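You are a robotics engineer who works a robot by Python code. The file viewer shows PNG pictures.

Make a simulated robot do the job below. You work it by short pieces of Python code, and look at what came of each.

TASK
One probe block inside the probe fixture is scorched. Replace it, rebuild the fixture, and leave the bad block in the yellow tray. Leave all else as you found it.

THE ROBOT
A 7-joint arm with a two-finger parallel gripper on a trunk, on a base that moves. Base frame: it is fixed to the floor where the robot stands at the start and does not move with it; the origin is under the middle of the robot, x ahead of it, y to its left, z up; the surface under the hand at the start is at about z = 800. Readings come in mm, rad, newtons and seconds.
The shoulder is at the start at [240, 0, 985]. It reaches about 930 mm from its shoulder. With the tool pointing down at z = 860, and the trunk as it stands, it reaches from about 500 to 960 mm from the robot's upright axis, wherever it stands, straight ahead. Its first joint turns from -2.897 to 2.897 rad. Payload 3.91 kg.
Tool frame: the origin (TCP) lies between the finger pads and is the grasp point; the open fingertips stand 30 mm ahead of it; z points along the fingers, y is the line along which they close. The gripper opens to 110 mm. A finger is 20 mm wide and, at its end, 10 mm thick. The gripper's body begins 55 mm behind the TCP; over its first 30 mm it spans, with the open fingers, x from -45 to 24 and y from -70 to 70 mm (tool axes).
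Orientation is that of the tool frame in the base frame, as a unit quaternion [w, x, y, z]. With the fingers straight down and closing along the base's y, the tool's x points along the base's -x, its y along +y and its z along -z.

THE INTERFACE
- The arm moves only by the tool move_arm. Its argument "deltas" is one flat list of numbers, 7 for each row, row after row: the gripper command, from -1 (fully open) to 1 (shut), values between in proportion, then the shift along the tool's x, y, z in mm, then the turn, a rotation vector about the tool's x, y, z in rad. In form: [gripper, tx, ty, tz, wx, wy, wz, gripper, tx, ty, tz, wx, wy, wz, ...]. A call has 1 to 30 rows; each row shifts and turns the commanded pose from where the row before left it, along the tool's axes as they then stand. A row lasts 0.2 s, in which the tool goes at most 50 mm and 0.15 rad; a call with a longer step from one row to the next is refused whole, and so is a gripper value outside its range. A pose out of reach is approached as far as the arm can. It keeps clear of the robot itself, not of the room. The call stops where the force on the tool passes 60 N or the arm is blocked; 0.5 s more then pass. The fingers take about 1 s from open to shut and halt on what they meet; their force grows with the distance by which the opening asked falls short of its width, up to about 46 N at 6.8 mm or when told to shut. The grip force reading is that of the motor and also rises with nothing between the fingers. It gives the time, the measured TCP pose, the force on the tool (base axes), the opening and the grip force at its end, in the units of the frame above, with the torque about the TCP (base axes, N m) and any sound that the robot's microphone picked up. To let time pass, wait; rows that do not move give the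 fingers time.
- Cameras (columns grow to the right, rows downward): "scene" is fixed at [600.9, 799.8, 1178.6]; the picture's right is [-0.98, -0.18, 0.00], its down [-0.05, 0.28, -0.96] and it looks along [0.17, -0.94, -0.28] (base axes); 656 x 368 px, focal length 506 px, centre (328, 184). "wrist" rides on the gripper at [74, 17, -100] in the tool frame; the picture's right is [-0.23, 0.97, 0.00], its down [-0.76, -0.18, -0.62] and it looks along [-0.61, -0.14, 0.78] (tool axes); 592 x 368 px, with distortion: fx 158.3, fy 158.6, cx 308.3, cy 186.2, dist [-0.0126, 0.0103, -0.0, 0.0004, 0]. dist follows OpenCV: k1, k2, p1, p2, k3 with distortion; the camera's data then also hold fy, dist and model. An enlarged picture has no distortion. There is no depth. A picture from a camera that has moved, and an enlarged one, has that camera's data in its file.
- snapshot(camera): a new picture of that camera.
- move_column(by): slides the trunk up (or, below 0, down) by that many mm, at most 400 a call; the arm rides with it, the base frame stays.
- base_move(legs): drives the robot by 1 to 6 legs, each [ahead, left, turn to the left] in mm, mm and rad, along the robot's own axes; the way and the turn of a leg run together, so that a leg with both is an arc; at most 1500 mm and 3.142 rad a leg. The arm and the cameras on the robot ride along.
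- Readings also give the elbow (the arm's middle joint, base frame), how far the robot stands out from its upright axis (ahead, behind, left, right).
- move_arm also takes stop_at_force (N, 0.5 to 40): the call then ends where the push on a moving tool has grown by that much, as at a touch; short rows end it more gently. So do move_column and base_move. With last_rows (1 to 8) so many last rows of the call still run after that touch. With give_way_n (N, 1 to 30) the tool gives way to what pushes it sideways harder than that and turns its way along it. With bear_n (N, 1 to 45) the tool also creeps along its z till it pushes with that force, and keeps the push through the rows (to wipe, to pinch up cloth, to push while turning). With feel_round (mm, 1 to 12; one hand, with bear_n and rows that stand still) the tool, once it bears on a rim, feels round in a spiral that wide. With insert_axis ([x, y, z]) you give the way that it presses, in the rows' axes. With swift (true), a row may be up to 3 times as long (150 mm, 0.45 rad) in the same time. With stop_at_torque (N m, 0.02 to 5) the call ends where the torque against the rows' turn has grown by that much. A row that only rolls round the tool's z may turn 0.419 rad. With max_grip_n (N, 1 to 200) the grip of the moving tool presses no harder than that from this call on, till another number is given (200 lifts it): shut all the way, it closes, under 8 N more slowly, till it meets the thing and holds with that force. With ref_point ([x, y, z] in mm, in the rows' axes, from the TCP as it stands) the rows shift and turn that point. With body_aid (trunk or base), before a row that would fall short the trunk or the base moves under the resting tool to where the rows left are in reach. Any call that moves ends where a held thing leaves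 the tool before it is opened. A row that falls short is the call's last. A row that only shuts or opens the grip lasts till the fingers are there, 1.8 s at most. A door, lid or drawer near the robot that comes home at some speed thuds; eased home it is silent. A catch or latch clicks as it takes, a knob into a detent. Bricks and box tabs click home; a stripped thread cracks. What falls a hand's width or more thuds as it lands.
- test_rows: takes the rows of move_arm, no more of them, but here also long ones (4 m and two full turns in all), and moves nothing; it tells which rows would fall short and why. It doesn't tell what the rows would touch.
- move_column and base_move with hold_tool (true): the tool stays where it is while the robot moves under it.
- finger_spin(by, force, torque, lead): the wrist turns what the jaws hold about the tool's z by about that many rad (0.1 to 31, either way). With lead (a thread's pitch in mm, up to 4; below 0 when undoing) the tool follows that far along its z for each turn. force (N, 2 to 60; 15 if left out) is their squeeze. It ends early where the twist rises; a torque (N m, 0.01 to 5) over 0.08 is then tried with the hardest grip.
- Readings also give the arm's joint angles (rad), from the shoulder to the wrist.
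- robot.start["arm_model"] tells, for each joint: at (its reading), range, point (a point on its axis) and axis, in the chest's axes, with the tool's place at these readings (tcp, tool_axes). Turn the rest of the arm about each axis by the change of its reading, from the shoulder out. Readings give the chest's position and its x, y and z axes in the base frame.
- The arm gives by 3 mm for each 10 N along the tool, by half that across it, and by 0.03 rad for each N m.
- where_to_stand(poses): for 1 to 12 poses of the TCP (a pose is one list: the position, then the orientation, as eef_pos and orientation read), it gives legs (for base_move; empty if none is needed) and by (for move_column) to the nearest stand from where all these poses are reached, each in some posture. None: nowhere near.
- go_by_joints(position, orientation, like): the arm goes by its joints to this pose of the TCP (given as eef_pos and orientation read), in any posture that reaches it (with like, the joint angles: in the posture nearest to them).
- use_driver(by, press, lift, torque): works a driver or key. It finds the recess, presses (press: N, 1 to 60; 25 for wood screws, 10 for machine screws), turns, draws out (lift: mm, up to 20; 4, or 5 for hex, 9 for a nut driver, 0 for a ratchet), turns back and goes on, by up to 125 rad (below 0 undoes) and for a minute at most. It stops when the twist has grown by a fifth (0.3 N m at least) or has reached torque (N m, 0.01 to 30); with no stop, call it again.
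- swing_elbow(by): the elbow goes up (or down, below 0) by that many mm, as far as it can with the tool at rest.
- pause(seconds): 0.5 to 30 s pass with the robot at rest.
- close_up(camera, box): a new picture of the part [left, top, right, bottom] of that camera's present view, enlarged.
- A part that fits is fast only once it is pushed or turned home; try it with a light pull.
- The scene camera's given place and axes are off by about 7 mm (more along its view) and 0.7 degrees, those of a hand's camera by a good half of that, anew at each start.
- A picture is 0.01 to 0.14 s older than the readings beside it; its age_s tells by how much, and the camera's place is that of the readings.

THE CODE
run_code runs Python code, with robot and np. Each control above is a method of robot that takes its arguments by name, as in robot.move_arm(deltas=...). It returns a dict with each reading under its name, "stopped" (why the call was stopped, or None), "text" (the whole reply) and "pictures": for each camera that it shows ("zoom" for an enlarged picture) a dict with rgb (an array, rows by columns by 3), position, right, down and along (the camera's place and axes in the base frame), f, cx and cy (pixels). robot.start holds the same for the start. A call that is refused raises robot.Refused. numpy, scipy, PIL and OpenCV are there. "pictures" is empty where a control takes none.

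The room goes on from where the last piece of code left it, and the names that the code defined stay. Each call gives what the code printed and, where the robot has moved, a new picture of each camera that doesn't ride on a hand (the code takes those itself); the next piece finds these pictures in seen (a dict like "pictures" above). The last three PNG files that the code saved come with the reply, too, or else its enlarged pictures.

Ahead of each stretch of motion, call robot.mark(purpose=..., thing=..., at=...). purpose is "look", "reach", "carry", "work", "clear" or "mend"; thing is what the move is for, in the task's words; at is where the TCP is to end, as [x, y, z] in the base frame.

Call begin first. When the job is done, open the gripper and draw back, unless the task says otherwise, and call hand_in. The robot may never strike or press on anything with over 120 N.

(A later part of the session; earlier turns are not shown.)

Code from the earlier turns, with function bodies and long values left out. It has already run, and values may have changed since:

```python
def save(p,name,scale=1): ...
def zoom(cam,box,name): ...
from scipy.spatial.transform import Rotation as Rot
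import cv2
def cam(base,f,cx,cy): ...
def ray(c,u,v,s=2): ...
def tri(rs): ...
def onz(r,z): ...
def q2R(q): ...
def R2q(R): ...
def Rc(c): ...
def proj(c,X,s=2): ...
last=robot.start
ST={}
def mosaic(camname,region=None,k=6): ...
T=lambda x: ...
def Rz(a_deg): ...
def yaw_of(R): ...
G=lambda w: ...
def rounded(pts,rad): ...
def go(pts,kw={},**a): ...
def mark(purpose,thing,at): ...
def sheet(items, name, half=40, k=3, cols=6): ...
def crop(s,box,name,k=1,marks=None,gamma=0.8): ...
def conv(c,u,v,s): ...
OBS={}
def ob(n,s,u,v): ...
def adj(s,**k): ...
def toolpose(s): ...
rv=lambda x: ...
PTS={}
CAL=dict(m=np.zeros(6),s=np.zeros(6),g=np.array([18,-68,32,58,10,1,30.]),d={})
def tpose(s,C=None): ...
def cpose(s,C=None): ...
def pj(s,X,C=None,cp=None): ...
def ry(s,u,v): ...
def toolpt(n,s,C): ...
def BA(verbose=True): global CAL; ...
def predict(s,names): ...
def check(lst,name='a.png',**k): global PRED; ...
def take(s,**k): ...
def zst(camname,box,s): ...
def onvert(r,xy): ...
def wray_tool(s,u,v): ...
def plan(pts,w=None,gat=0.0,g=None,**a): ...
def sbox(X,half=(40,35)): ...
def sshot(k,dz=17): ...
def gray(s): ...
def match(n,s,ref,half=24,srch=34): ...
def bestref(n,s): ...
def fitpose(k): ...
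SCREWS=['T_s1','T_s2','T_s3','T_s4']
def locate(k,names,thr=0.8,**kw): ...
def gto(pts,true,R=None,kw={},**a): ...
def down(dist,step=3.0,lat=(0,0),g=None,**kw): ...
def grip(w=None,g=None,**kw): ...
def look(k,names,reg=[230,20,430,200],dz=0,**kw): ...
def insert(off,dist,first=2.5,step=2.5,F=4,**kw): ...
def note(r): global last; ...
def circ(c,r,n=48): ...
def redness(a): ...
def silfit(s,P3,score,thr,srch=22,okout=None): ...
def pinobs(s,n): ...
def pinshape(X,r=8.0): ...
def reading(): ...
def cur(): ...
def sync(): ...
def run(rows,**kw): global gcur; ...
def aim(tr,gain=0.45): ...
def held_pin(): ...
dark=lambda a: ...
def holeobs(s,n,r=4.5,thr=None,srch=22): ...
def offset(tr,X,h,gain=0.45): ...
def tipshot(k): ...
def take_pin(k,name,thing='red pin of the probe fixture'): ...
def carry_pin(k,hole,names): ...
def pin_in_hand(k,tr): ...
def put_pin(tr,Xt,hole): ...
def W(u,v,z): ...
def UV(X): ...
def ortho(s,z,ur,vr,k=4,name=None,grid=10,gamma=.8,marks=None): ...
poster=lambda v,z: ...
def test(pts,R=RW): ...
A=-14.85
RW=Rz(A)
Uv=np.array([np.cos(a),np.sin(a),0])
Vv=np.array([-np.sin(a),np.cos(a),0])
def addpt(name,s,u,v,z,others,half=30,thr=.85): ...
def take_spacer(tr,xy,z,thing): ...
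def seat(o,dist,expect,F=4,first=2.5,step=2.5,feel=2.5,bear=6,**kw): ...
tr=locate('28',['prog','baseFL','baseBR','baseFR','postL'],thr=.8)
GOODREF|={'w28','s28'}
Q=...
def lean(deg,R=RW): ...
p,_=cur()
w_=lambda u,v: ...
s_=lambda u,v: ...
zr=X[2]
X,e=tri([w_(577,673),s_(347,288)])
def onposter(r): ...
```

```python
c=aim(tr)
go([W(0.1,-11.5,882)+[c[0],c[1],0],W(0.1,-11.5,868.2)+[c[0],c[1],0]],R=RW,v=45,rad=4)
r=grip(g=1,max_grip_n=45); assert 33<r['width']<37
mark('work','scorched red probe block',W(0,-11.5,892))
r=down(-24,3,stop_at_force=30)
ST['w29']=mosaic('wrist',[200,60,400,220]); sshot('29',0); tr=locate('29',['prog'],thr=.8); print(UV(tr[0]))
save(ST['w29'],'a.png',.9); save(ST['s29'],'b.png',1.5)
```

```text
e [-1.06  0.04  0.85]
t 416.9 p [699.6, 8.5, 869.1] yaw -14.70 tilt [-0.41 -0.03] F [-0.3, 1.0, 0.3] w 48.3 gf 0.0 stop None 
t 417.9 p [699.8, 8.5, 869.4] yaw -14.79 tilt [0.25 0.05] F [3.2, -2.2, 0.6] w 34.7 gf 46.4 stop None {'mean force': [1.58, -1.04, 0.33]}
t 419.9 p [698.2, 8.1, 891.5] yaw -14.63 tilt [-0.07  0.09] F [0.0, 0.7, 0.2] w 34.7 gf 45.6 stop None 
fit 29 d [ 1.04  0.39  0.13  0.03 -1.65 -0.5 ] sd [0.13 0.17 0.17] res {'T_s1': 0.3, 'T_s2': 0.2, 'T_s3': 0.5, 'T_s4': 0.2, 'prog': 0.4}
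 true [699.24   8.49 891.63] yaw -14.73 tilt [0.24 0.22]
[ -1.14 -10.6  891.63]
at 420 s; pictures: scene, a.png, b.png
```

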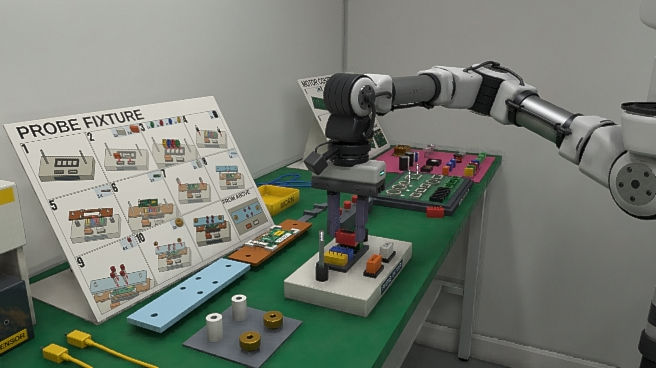

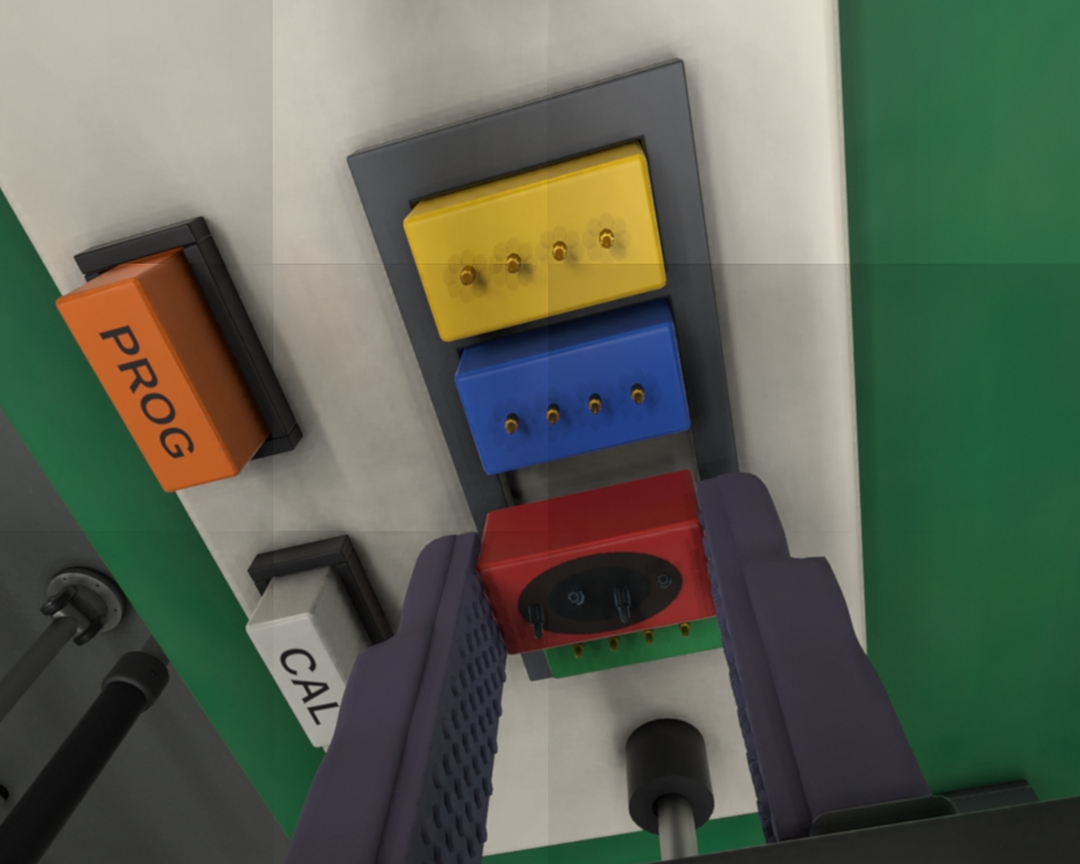

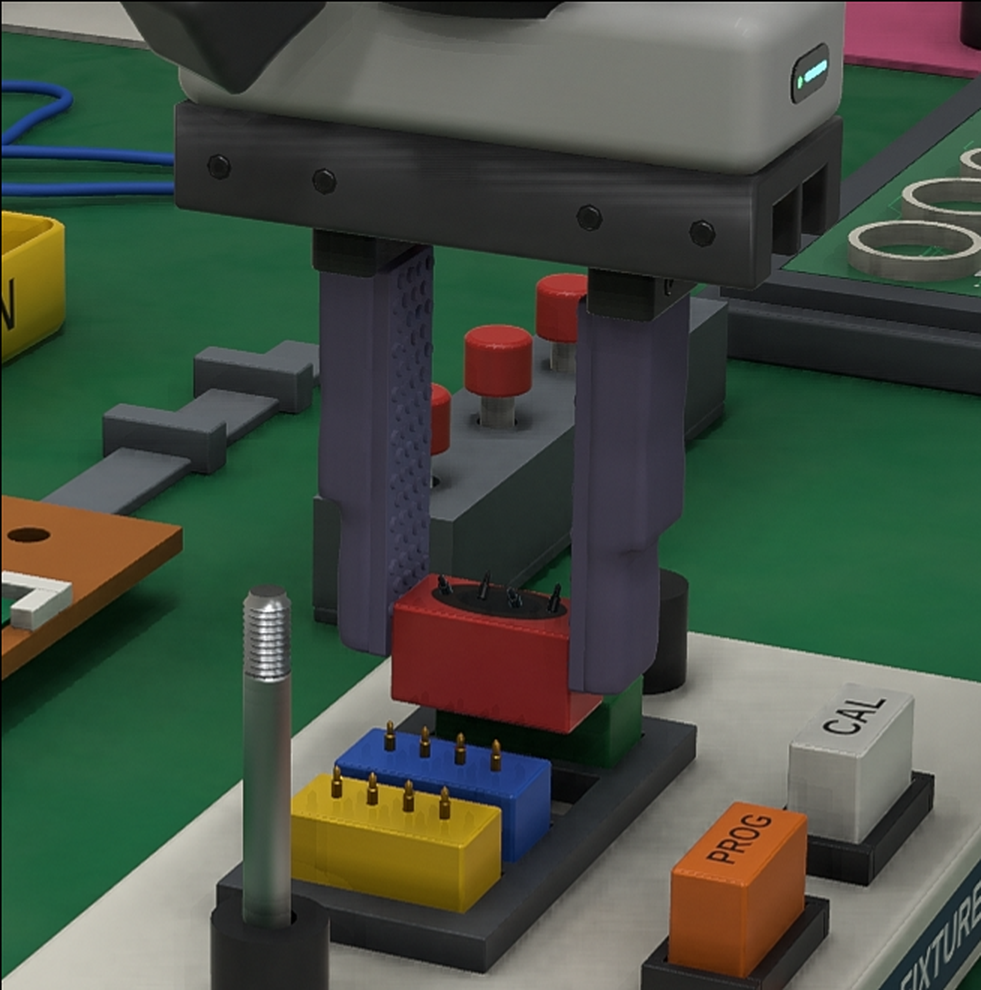

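```python
crop('w29',[520,480,820,620],'c.png',4,gamma=.5)
p,R=cur(); RT=lean(8,Rz(A+90)); T_=W(279,-245,852)
rows=plan([[p[0],p[1],955],W(160,-245,935),W(273,-245,895),T_],R=RT,rad=[45,70,30],rspan=(.1,.8),v0=(10,70),v1=(12,45))
t_=robot.test_rows(deltas=[float(x) for r_ in rows for x in r_])['text']; print(len(rows),t_)
assert t_.startswith('every')
mark('carry','scorched red probe block',W(279,-245,843))
run(rows,max_grip_n=30)
r=down(14,2.5,stop_at_force=3)
c=zst('wrist',[220,90,420,214],'wt'); save(c,'a.png',1.5); c=zst('scene',[235,150,345,212],'st'); save(c,'b.png',1.5)
```

```text
20 every row is in reach
t 424.4 p [908.8, -290.2, 851.2] yaw 74.91 tilt [ 7.57 -2.04] F [-0.6, -0.9, -0.3] w 34.8 gf 28.7 stop None 
t 426.1 p [907.6, -288.8, 843.4] yaw 74.91 tilt [ 7.57 -2.04] F [0.2, -0.1, 1.2] w 34.8 gf 28.5 stop stopped in row 6: the force on the tool changed by as much as was asked; the commanded pose now lies on the row's line, as far along as the tool got
at 426 s; pictures: scene, c.png, a.png, b.png
```

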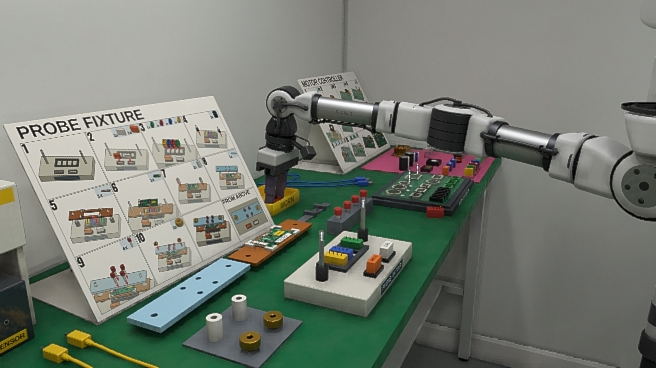

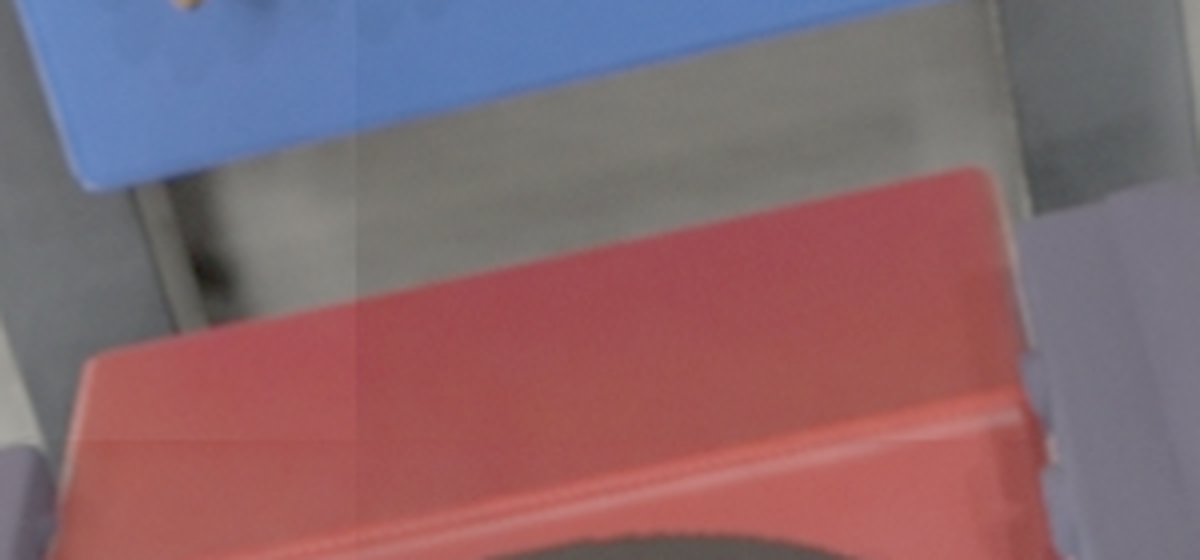

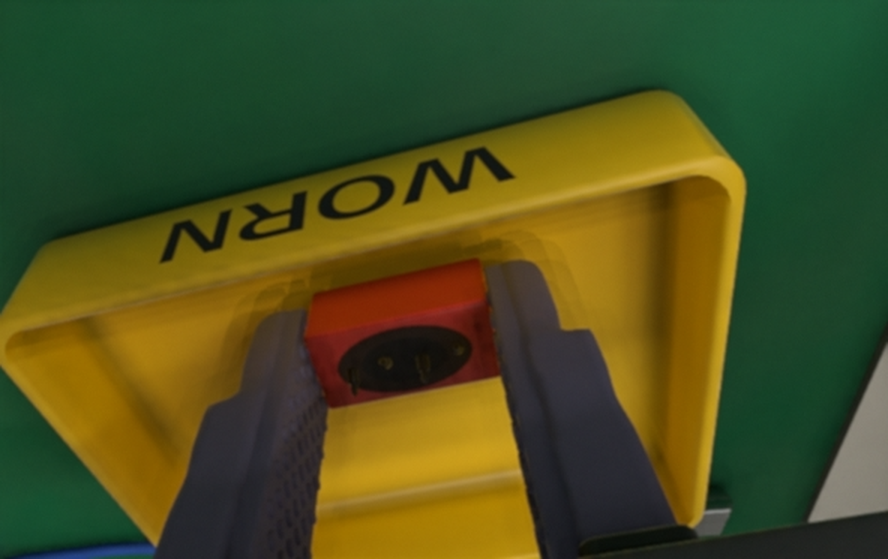

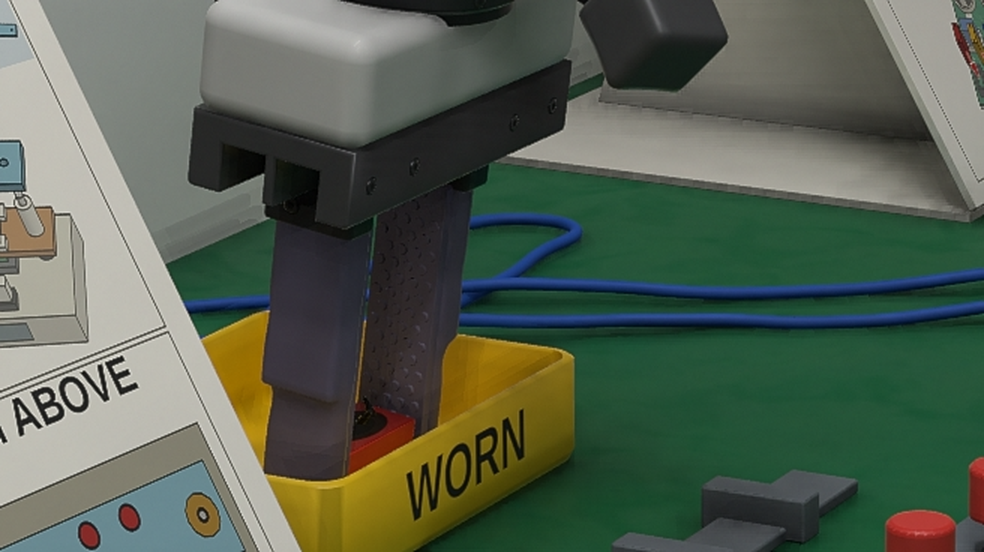

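```python
sp=np.mean([PTS[n] for n in('spA','spB','spC','spD')],0); d=PTS['spD']-PTS['spA']+PTS['spC']-PTS['spB']; ya=np.degrees(np.arctan2(d[1],d[0])); print(sp,ya)
p,R=cur()
mark('clear','scorched red probe block',p+[0,0,40]); grip(48)
mark('reach','spare red probe block',[sp[0],sp[1],838.5])
go([p+[0,0,75]-Uv*8,[sp[0],sp[1],918],[sp[0],sp[1],862]],R=Rz(ya),rad=[42,45],rspan=(.1,.85),v0=(16,60),v1=(10,50))
ST['w30']=mosaic('wrist',[200,60,420,220]); sshot('30',0); tr=locate('30',[],thr=.8)
check([('w30',['spA','spB','spC','spD']),('s30',['spA','spB','spC','spD'])],cols=4)
save(ST['w30'],'b.png',.8); save(ST['s30'],'c.png',1.3)
```

```text
[ 545.81 -300.49  819.12] 4.66521836228501
t 426.8 p [907.6, -288.8, 843.4] yaw 74.91 tilt [ 7.57 -2.04] F [0.4, -0.4, -0.5] w 48.0 gf 0.1 stop None {'mean force': [-0.2, 0.12, 0.52]}
t 430.4 p [544.1, -301.1, 861.6] yaw 4.78 tilt [-0.08  0.08] F [0.2, 0.2, 0.3] w 48.0 gf 0.1 stop None 
not matched [('T_s2', None), ('T_s3', None), ('T_s4', None)]
fit 30 d [ 1.39 -0.46 11.34  0.19 -0.03 -0.12] sd [0.37 1.35 0.51] res {'T_s1': 0.5}
 true [ 545.49 -301.56  872.94] yaw 4.70 tilt [-0.1   0.25]
at 430 s; pictures: scene, a.png, b.png, c.png
```

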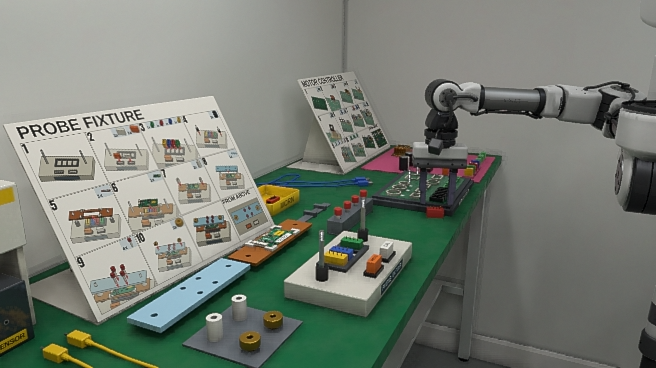

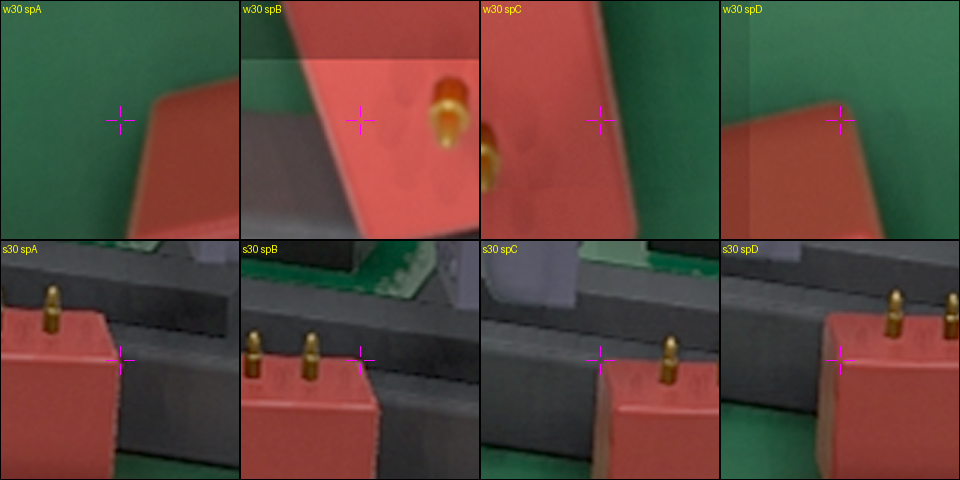

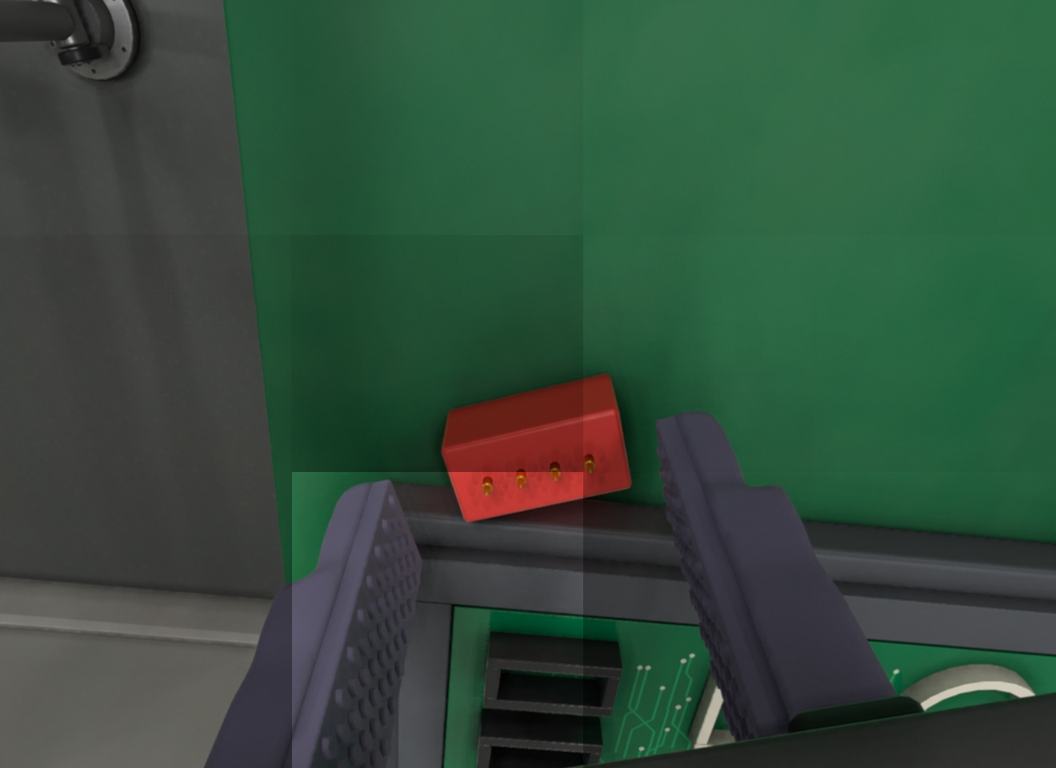

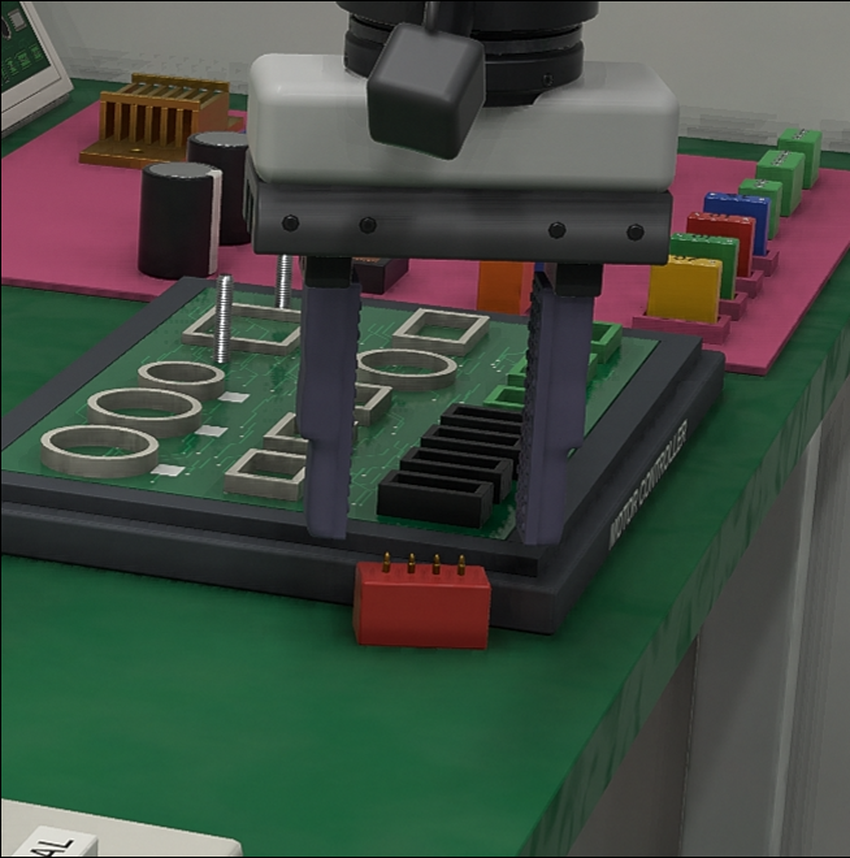

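```python
def screw(n,s,sr=20):
    p,R=tpose(s); X=p+R@toolpt(n,s,CAL); uv=pj(s,X); r=np.linalg.norm(pj(s,X+[0,0,2.3])-uv)*1.12
    g=ST[s]['rgb'].astype(np.float32).mean(-1); u0,v0=uv.astype(int); m=sr+25
    g=cv2.copyMakeBorder(g,m,m,m,m,cv2.BORDER_REPLICATE)[v0:v0+2*m,u0:u0+2*m]; g=cv2.resize(g,None,fx=3,fy=3,interpolation=cv2.INTER_CUBIC)
    a=R[:,1]; dirn=pj(s,X+a)-uv; dirn/=np.linalg.norm(dirn); sh=dirn*r*3*2.6
    mv=lambda d:cv2.warpAffine(g,np.array([[1,0,d[0]],[0,1,d[1]]]),g.shape[::-1],borderMode=cv2.BORDER_REPLICATE)
    bg=np.maximum(mv(sh),mv(-sh))*.5+np.minimum(mv(sh),mv(-sh))*.5; dk=np.clip((bg-g)/(bg+3),0,.5)
    k=int(r*3); yy,xx=np.mgrid[-k:k+1,-k:k+1]; rr=np.hypot(xx,yy); K=((rr<k)&(rr>.55*k)).astype(np.float32); sc_=cv2.filter2D(dk,-1,K/K.sum())
    c=3*m; w=sc_[c-3*sr:c+3*sr,c-3*sr:c+3*sr]; j,i=np.unravel_index(w.argmax(),w.shape); j+=c-3*sr; i+=c-3*sr
    Y,X_=np.mgrid[:g.shape[0],:g.shape[1]]; b=cv2.GaussianBlur(dk,(0,0),1.2); msk=(b>w.max()*.5)&(np.hypot(X_-i,Y-j)<k*1.3)
    if w.max()<.1 or msk.sum()<30: return None
    h=cv2.convexHull(np.c_[X_[msk],Y[msk]].astype(np.int32)); M=cv2.moments(h)
    return np.array([u0-m+(M['m10']/M['m00']+.5)/3,v0-m+(M['m01']/M['m00']+.5)/3]),float(w.max())
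for s in('s2','s5','s12','s21','s25','s28','s27'):
    print(s,[(screw(n,s)[0]-OBS[(n,s)]).round(1).tolist() for n in SCREWS])
_match=match
def match(n,s,ref,**k):
    if n[0]=='T':
        m=screw(n,s); return m and (m[0],1.0)
    return _match(n,s,ref,**k)
tr=locate('30',[])
for n,uv in dict(spA=(441,451),spB=(467,523),spC=(632,488),spD=(616,410)).items(): ob(n,'w30',uv[0]/.8,uv[1]/.8)
tr=fitpose('30'); c=np.mean([onz(ry('w30',*OBS[(n,'w30')]),sp[2]) for n in('spA','spB','spC','spD')],0); print(c,tr[1].T@(c-tr[0]))
```

```text
s2 [[-18.9, 0.9], [0.2, 0.1], [0.0, 0.3], [0.1, -0.1]]
s5 [[-15.7, 11.3], [-0.0, 0.2], [0.1, 0.2], [0.8, -1.2]]
s12 [[-14.7, 15.2], [0.4, -0.2], [0.1, -0.2], [20.2, 20.2]]
s21 [[-2.7, 0.2], [0.0, 0.2], [0.3, 0.3], [0.9, -0.5]]
s25 [[-2.6, 0.8], [0.3, 0.4], [-0.1, 0.2], [0.1, 0.2]]
s28 [[-1.7, -0.2], [0.3, 0.4], [-0.2, 0.2], [0.0, 0.1]]
s27 [[-12.6, -1.6], [0.6, 1.3], [0.7, 0.2], [0.7, 0.2]]
fit 30 d [ 0.36  0.1  -0.02 -0.01 -0.08 -0.09] sd [0.22 1.23 0.35] res {'T_s1': 0.2, 'T_s2': 0.2, 'T_s3': 0.1, 'T_s4': 0.3}
 true [ 544.46 -301.    861.58] yaw 4.70 tilt [-0.1   0.24]
fit 30 d [ 0.56  1.93  0.39  0.32 -1.33 -1.41] sd [0.09 0.21 0.22] res {'T_s1': 0.3, 'T_s2': 0.2, 'T_s3': 0.1, 'T_s4': 0.3, 'spA': 1.3, 'spB': 0.9, 'spC': 0.4, 'spD': 2.0}
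 true [ 544.66 -299.17  861.99] yaw 4.63 tilt [-0.03  0.25]
[ 545.79 -300.5   819.12] [-1.61  1.02 42.87]
at 430 s; pictures: none, as the robot has not moved
```

```python
SCREWS=['T_s2','T_s3']
for uv,z in(((392,483),800.6),((660,503),800.6),((410,512),814)): print(tr[1].T@(onz(ry('w30',uv[0]/.8,uv[1]/.8),z)-sp))
fr=tr[1].T@(onz(ry('w30',392/.8,483/.8),800.6)-sp); assert fr[0]<-14
c=aim(tr)
go([[sp[0]+c[0],sp[1]+c[1],852],[sp[0]+c[0],sp[1]+c[1],838.6]],R=Rz(ya),v=45,rad=4)
r=grip(g=1,max_grip_n=45); assert 33<r['width']<37
p,R=cur()
mark('carry','spare red probe block',W(0,-11.5,869))
go([[p[0],p[1],965],W(0,-11.5,965),W(0,-11.5,896)],R=RW,rad=[80,35],rspan=(.1,.8),v0=(12,60),v1=(12,50))
ST['w31']=mosaic('wrist',[200,60,400,220]); sshot('31',0)
for n,(a_,b_) in Q.items():
    if n in('frFL','frBL','yFL','yBR'):
        ob(n,'w28',a_[0]/.7,a_[1]/.7); ob(n,'s28',b_[0]/1.5,b_[1]/1.5); PTS[n]=tri([ry('w28',*OBS[(n,'w28')]),ry('s28',*OBS[(n,'s28')])])[0]
tr=locate('31',['prog','frFL','frBL','yFL','yBR'],thr=.8); print(UV(tr[0]))
save(ST['w31'],'a.png',1.1); save(ST['s31'],'b.png',1.5)
```

```text
[ -5.11 -35.77  18.5 ]
[-25.07  24.4   18.4 ]
[ -6.22 -30.11   5.09]
Traceback (most recent call last):
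  File "code68", line 4, in <module>
    fr=tr[1].T@(onz(ry('w30',392/.8,483/.8),800.6)-sp); assert fr[0]<-14
                                                               ^^^^^^^^^
AssertionError
at 430 s; pictures: none, as the robot has not moved
```

```python
ST['s30b']=mosaic('scene',[395,180,504,241])
crop('s30b',[150,40,450,260],'a.png',4.5,gamma=.55); crop('w30',[380,520,900,860],'b.png',2.5,gamma=.55); crop('w12',[0,1030,420,1320],'c.png',3,gamma=.55)
```

```text
at 430 s; pictures: a.png, b.png, c.png
```

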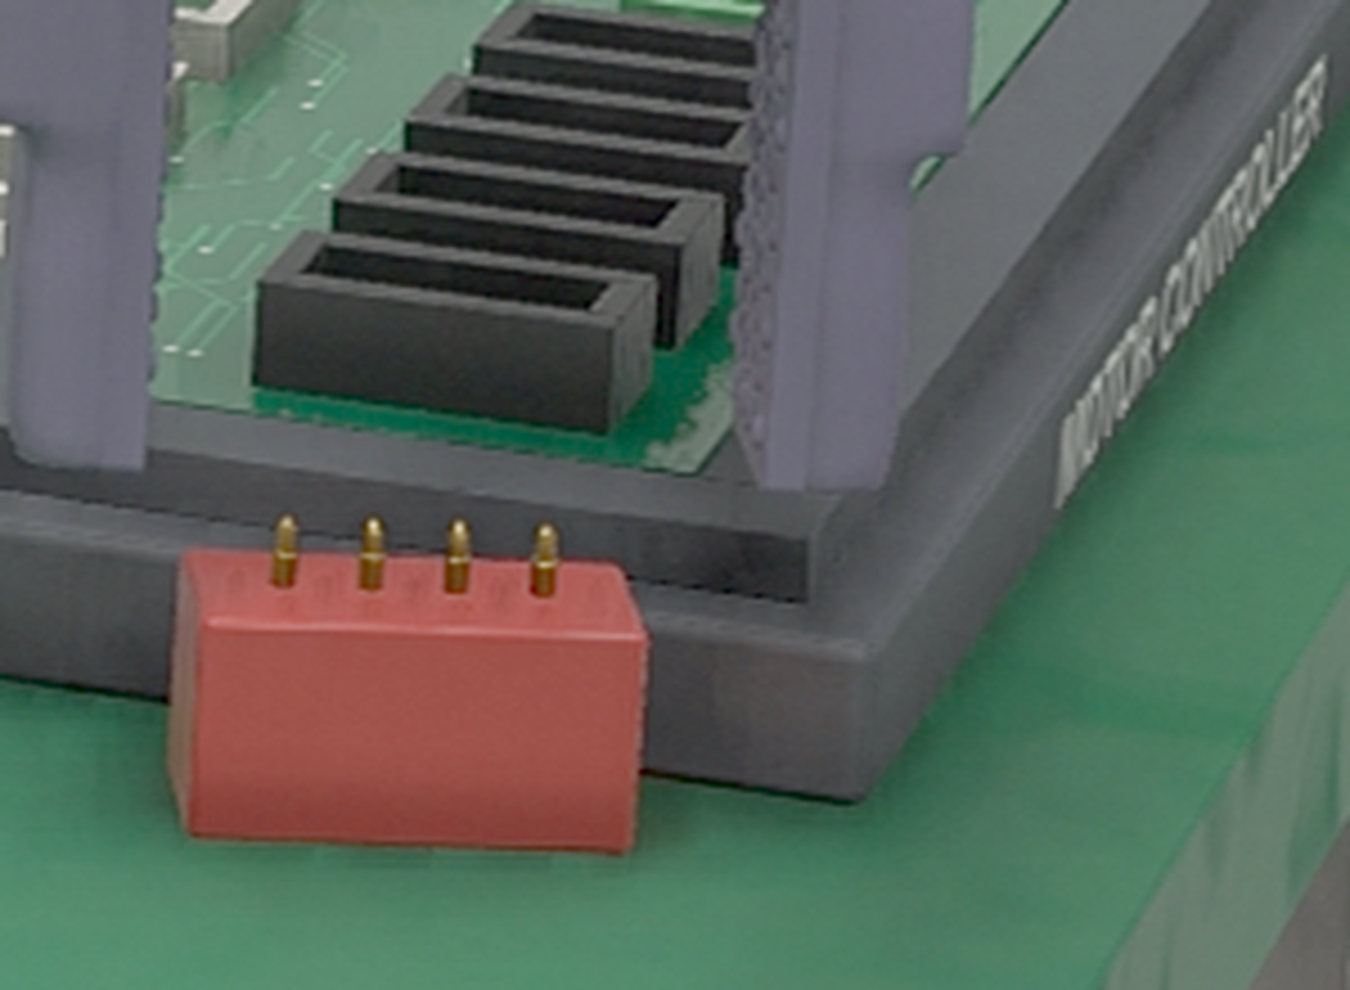

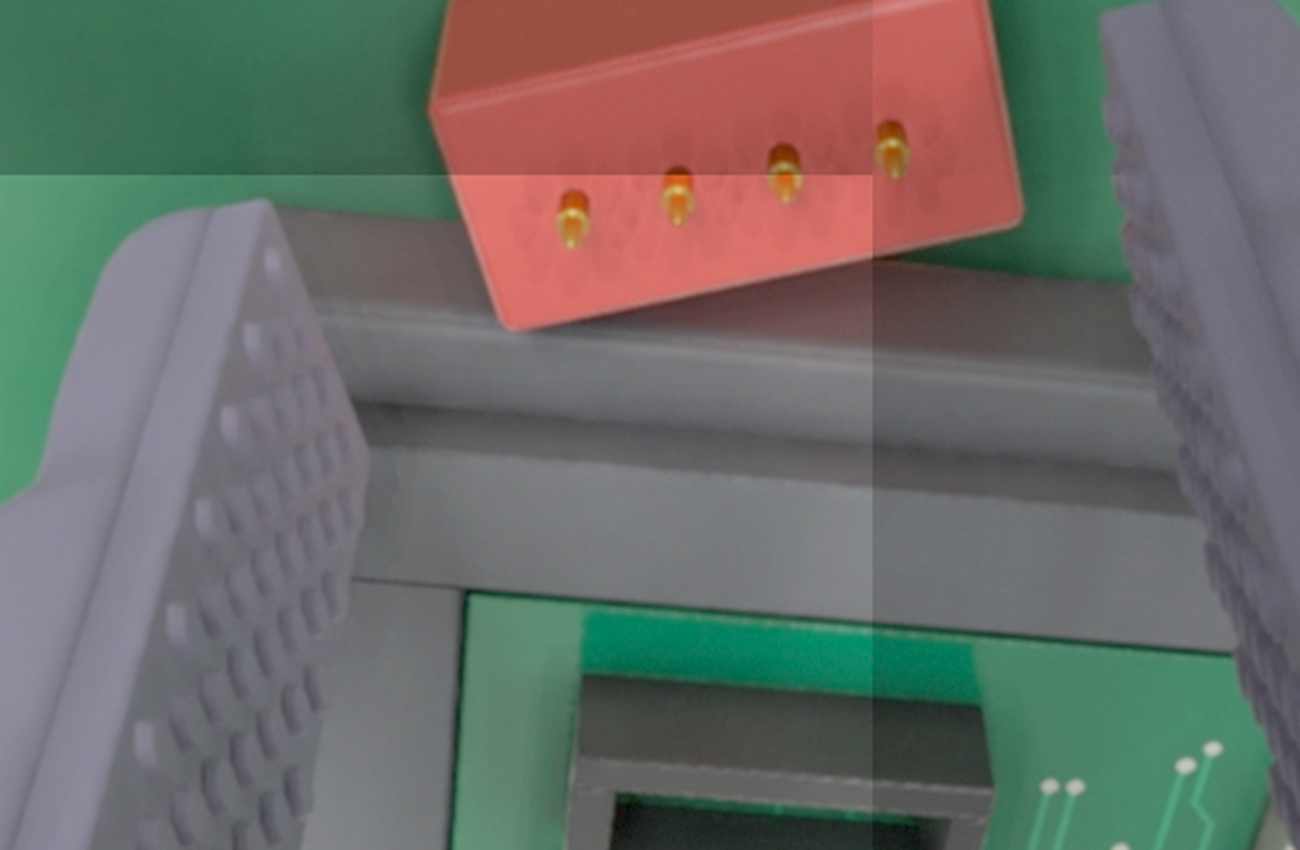

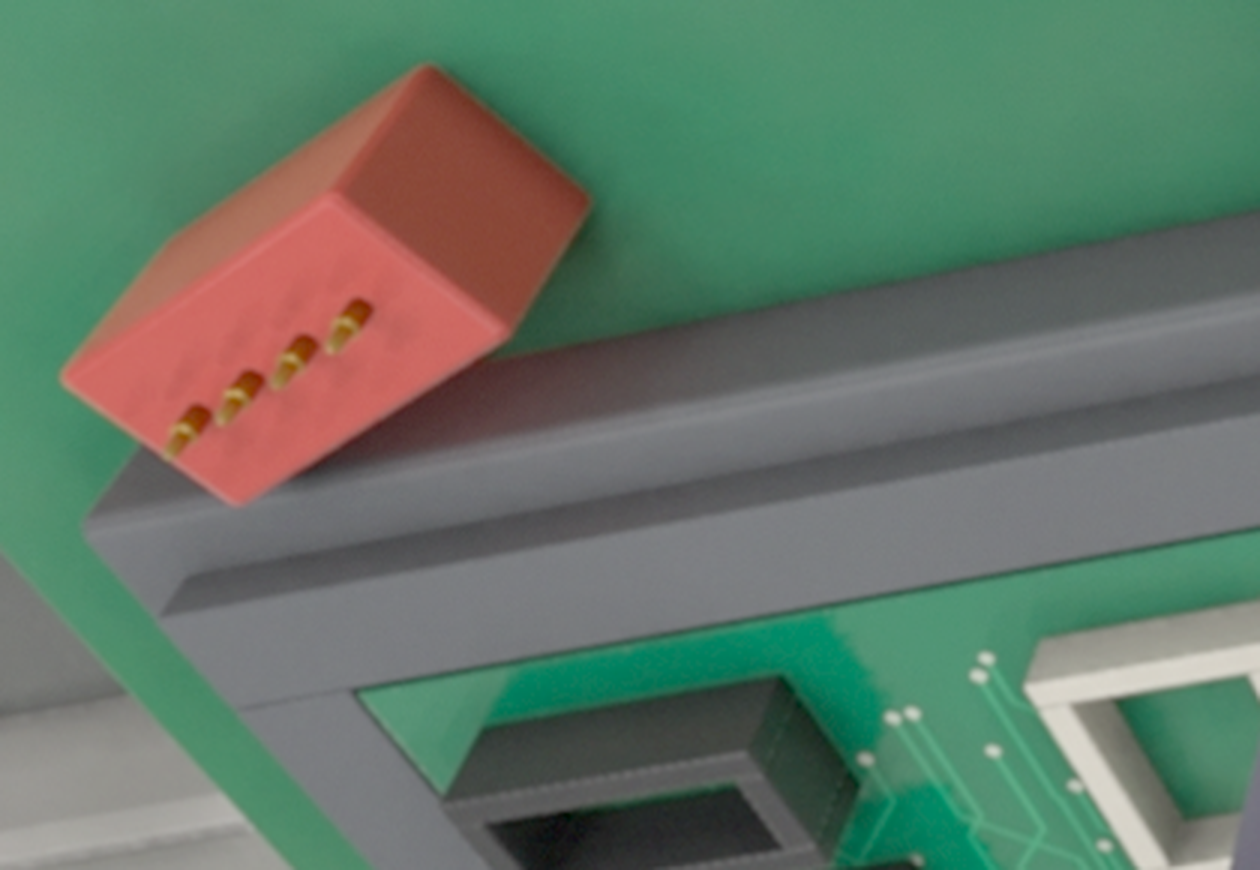

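```python
s_=lambda u,v: ry('s30b',150+u/4.5,40+v/4.5); w12_=lambda u,v: ry('w12',u/3,1030+v/3); w30_=lambda u,v: ry('w30',380+u/2.5,520+v/2.5)
Rs=Rz(ya); loc=lambda X: np.r_[(Rs.T@(X-sp))[:2],X[2]]
for nm,a_,b_ in(('ledge',(868,648),(84,527)),('rim foot',(810,601),(187,578)),('rim top',(812,535),(160,616))):
    X,e=tri([s_(*a_),w12_(*b_)]); print(nm,loc(X),e)
    if nm=='rim foot': zl=X[2]
    if nm=='rim top': zt_=X[2]
print([loc(onz(w30_(*uv),zl-.3)) for uv in((325,310),(1140,378))],[loc(onz(w30_(*uv),zt_)) for uv in((375,445),(1190,516))])
print('block foot',loc(onz(s_(633,853),800.6)),loc(onz(s_(190,837),800.6)))
```

```text
ledge [ -4.56 -37.6  814.07] [0.16, 0.16]
rim foot [-13.25 -34.01 815.07] [0.13, 0.13]
rim top [-13.11 -33.59 820.61] [0.42, 0.42]
[array([ -6.43, -30.57, 814.77]), array([-25.44,  24.26, 814.77])] [array([-14.49, -28.9 , 820.61]), array([-34.  ,  25.93, 820.61])]
block foot [  9.41 -17.94 800.6 ] [  9.53  17.74 800.6 ]
at 430 s; pictures: none, as the robot has not moved
```

```python
c=aim(tr); c[2]=0; xo=Rs[:,0]
mark('reach','spare red probe block',np.r_[(sp+7.5*xo)[:2],838.6])
g1=np.r_[(sp+7.5*xo+c)[:2],0]
go([g1+[0,0,853],g1+[0,0,838.8]],R=Rs,w=42,v=25,rad=3,kw=dict(stop_at_force=4))
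assert not last['stopped']
r=grip(g=1,max_grip_n=20); assert 33<r['width']<37
sp2=sp+Vv*3; g2=np.r_[(sp2+7.5*Vv+c)[:2],839.0]
mark('work','spare red probe block',g2)
go([g2],R=RW,v=20)
ST['w31']=mosaic('wrist',[240,110,400,220]); sshot('31',0); tr=locate('31',[])
save(ST['w31'],'a.png',1.3); save(ST['s31'],'b.png',1.3)
```

```text
e [-1.15  1.32 -0.01]
t 432.0 p [543.0, -292.1, 839.6] yaw 4.78 tilt [-0.17  0.16] F [-1.6, -0.4, 0.1] w 41.8 gf 0.0 stop None 
t 433.2 p [543.0, -292.1, 839.6] yaw 4.78 tilt [-0.17  0.16] F [-0.4, 0.2, -0.3] w 35.4 gf 17.1 stop None {'mean force': [0.09, -0.21, 0.11]}
t 434.3 p [547.6, -288.6, 839.7] yaw -14.86 tilt [-0.23  0.11] F [0.4, 0.3, -0.1] w 35.4 gf 17.0 stop None 
fit 31 d [-0.33 -0.04  0.22  0.01 -0.08  0.01] sd [0.28 1.25 0.41] res {'T_s2': 0.1, 'T_s3': 0.0}
 true [ 547.27 -288.64  839.92] yaw -14.89 tilt [-0.1   0.21]
at 434 s; pictures: scene, a.png, b.png
```

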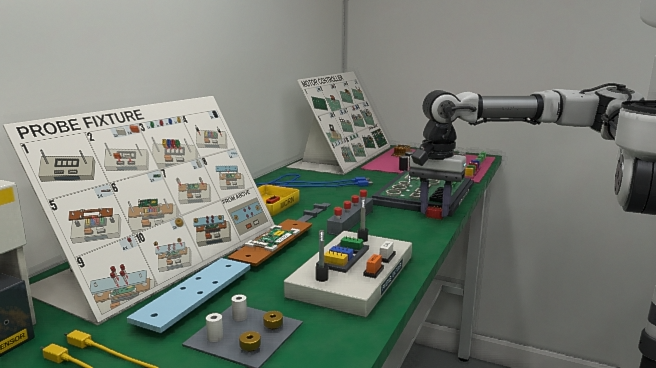

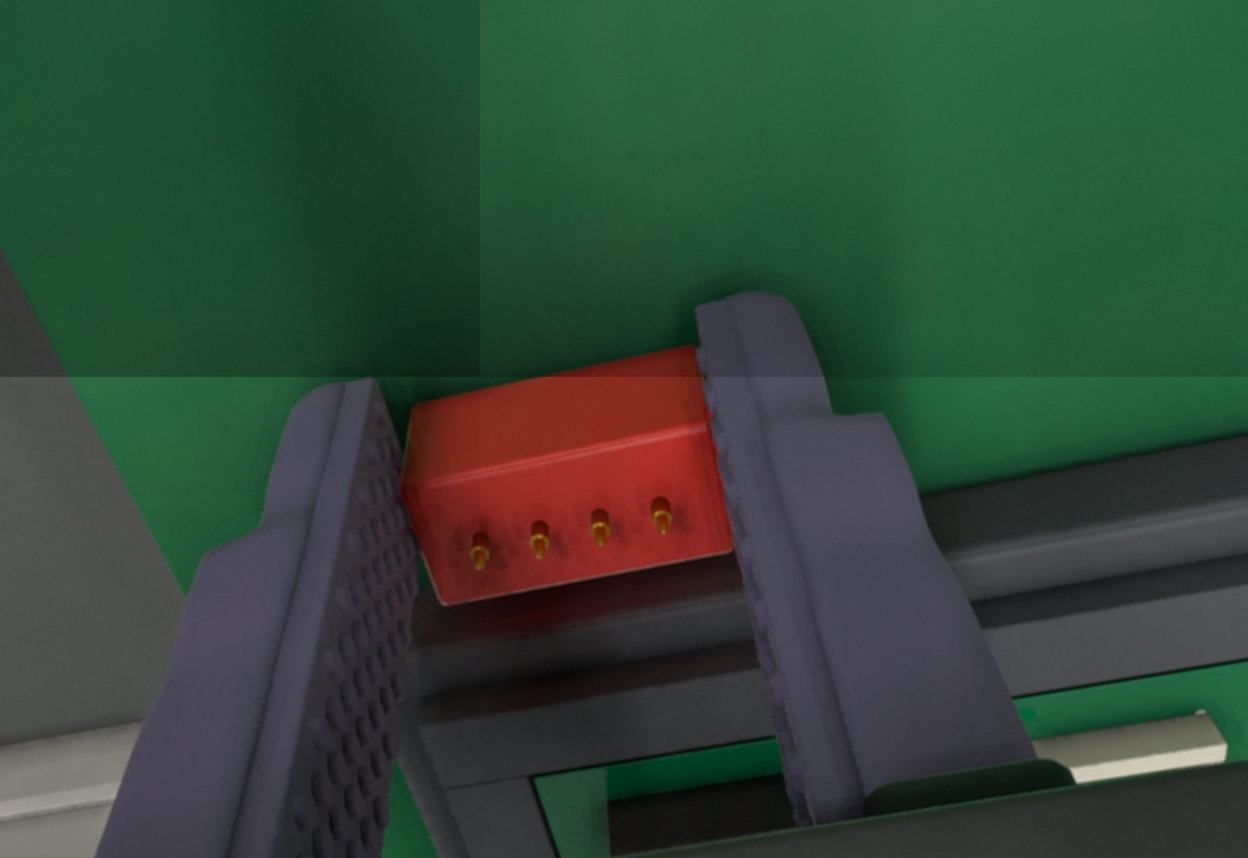

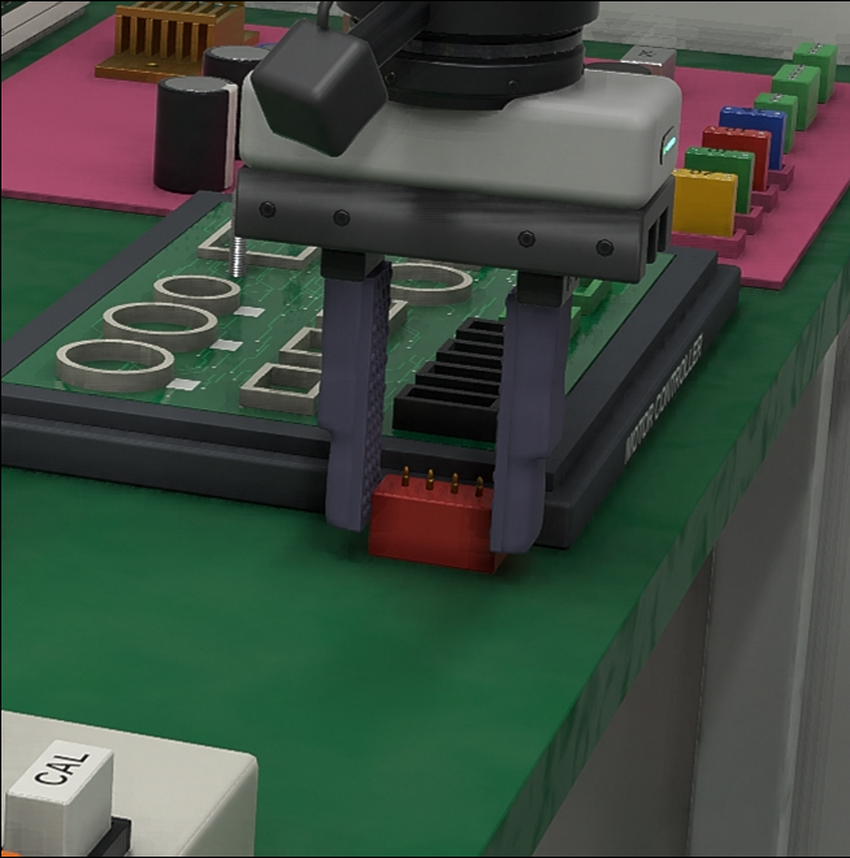

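```python
cs=np.array([onz(wray_tool('w31',u/1.3,v/1.3),20.8) for u,v in((404,489),(442,607),(735,553),(712,421))]); print(cs,cs.mean(0))
ox=cs.mean(0)[0]; assert -11<ox<-5
p,R=cur()
mark('reach','spare red probe block',p+Vv*ox)
grip(42)
go([p+Vv*(ox+.3)-[0,0,0.5]],R=RW,v=20)
r=grip(g=1,max_grip_n=40); assert 33<r['width']<37
p,R=cur()
mark('carry','spare red probe block',W(0,-11.5,869))
go([[p[0],p[1],965],W(0,-11.5,965),W(0,-11.5,896)],R=RW,rad=[80,35],v0=(20,60),v1=(12,50))
ST['w32']=mosaic('wrist',[200,60,400,220]); sshot('32',0)
for n,(a_,b_) in Q.items():
    if n in('frFL','frBL','yFL','yBR'):
        ob(n,'w28',a_[0]/.7,a_[1]/.7); ob(n,'s28',b_[0]/1.5,b_[1]/1.5); PTS[n]=tri([ry('w28',*OBS[(n,'w28')]),ry('s28',*OBS[(n,'s28')])])[0]
tr=locate('32',['prog','frFL','frBL','yFL','yBR'],thr=.8); print(UV(tr[0]))
save(ST['w32'],'a.png',1.1); save(ST['s32'],'b.png',1.5)
```

```text
[[ -0.1  -17.29  20.8 ]
 [-17.49 -17.88  20.8 ]
 [-17.72  17.74  20.8 ]
 [  0.49  17.73  20.8 ]] [-8.71  0.08 20.8 ]
t 435.9 p [547.6, -288.6, 839.6] yaw -14.95 tilt [-0.23  0.11] F [0.0, -0.1, -0.7] w 42.3 gf 0.1 stop None {'mean force': [-0.23, -0.15, 0.11]}
t 437.0 p [545.4, -297.4, 839.5] yaw -14.95 tilt [-0.14  0.18] F [0.3, -0.5, -0.4] w 42.3 gf 0.0 stop None 
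t 437.7 p [545.4, -297.4, 839.6] yaw -14.95 tilt [-0.23  0.11] F [-0.5, -0.3, 0.2] w 35.0 gf 35.3 stop None {'mean force': [-0.17, -0.07, -0.06]}
t 441.6 p [700.3, 8.1, 898.3] yaw -14.95 tilt [-0.23  0.11] F [-0.2, 0.0, -0.3] w 35.0 gf 35.8 stop None 
fit 32 d [-0.61  0.18 -0.14 -0.2  -0.44 -1.29] sd [0.1  0.12 0.2 ] res {'T_s2': 0.5, 'T_s3': 0.5, 'prog': 1.4, 'frFL': 1.0, 'frBL': 0.4, 'yFL': 0.7, 'yBR': 0.2}
 true [699.69   8.28 898.16] yaw -14.90 tilt [-0.11  0.1 ]
[ -0.65 -10.69 898.16]
at 442 s; pictures: scene, a.png, b.png
```

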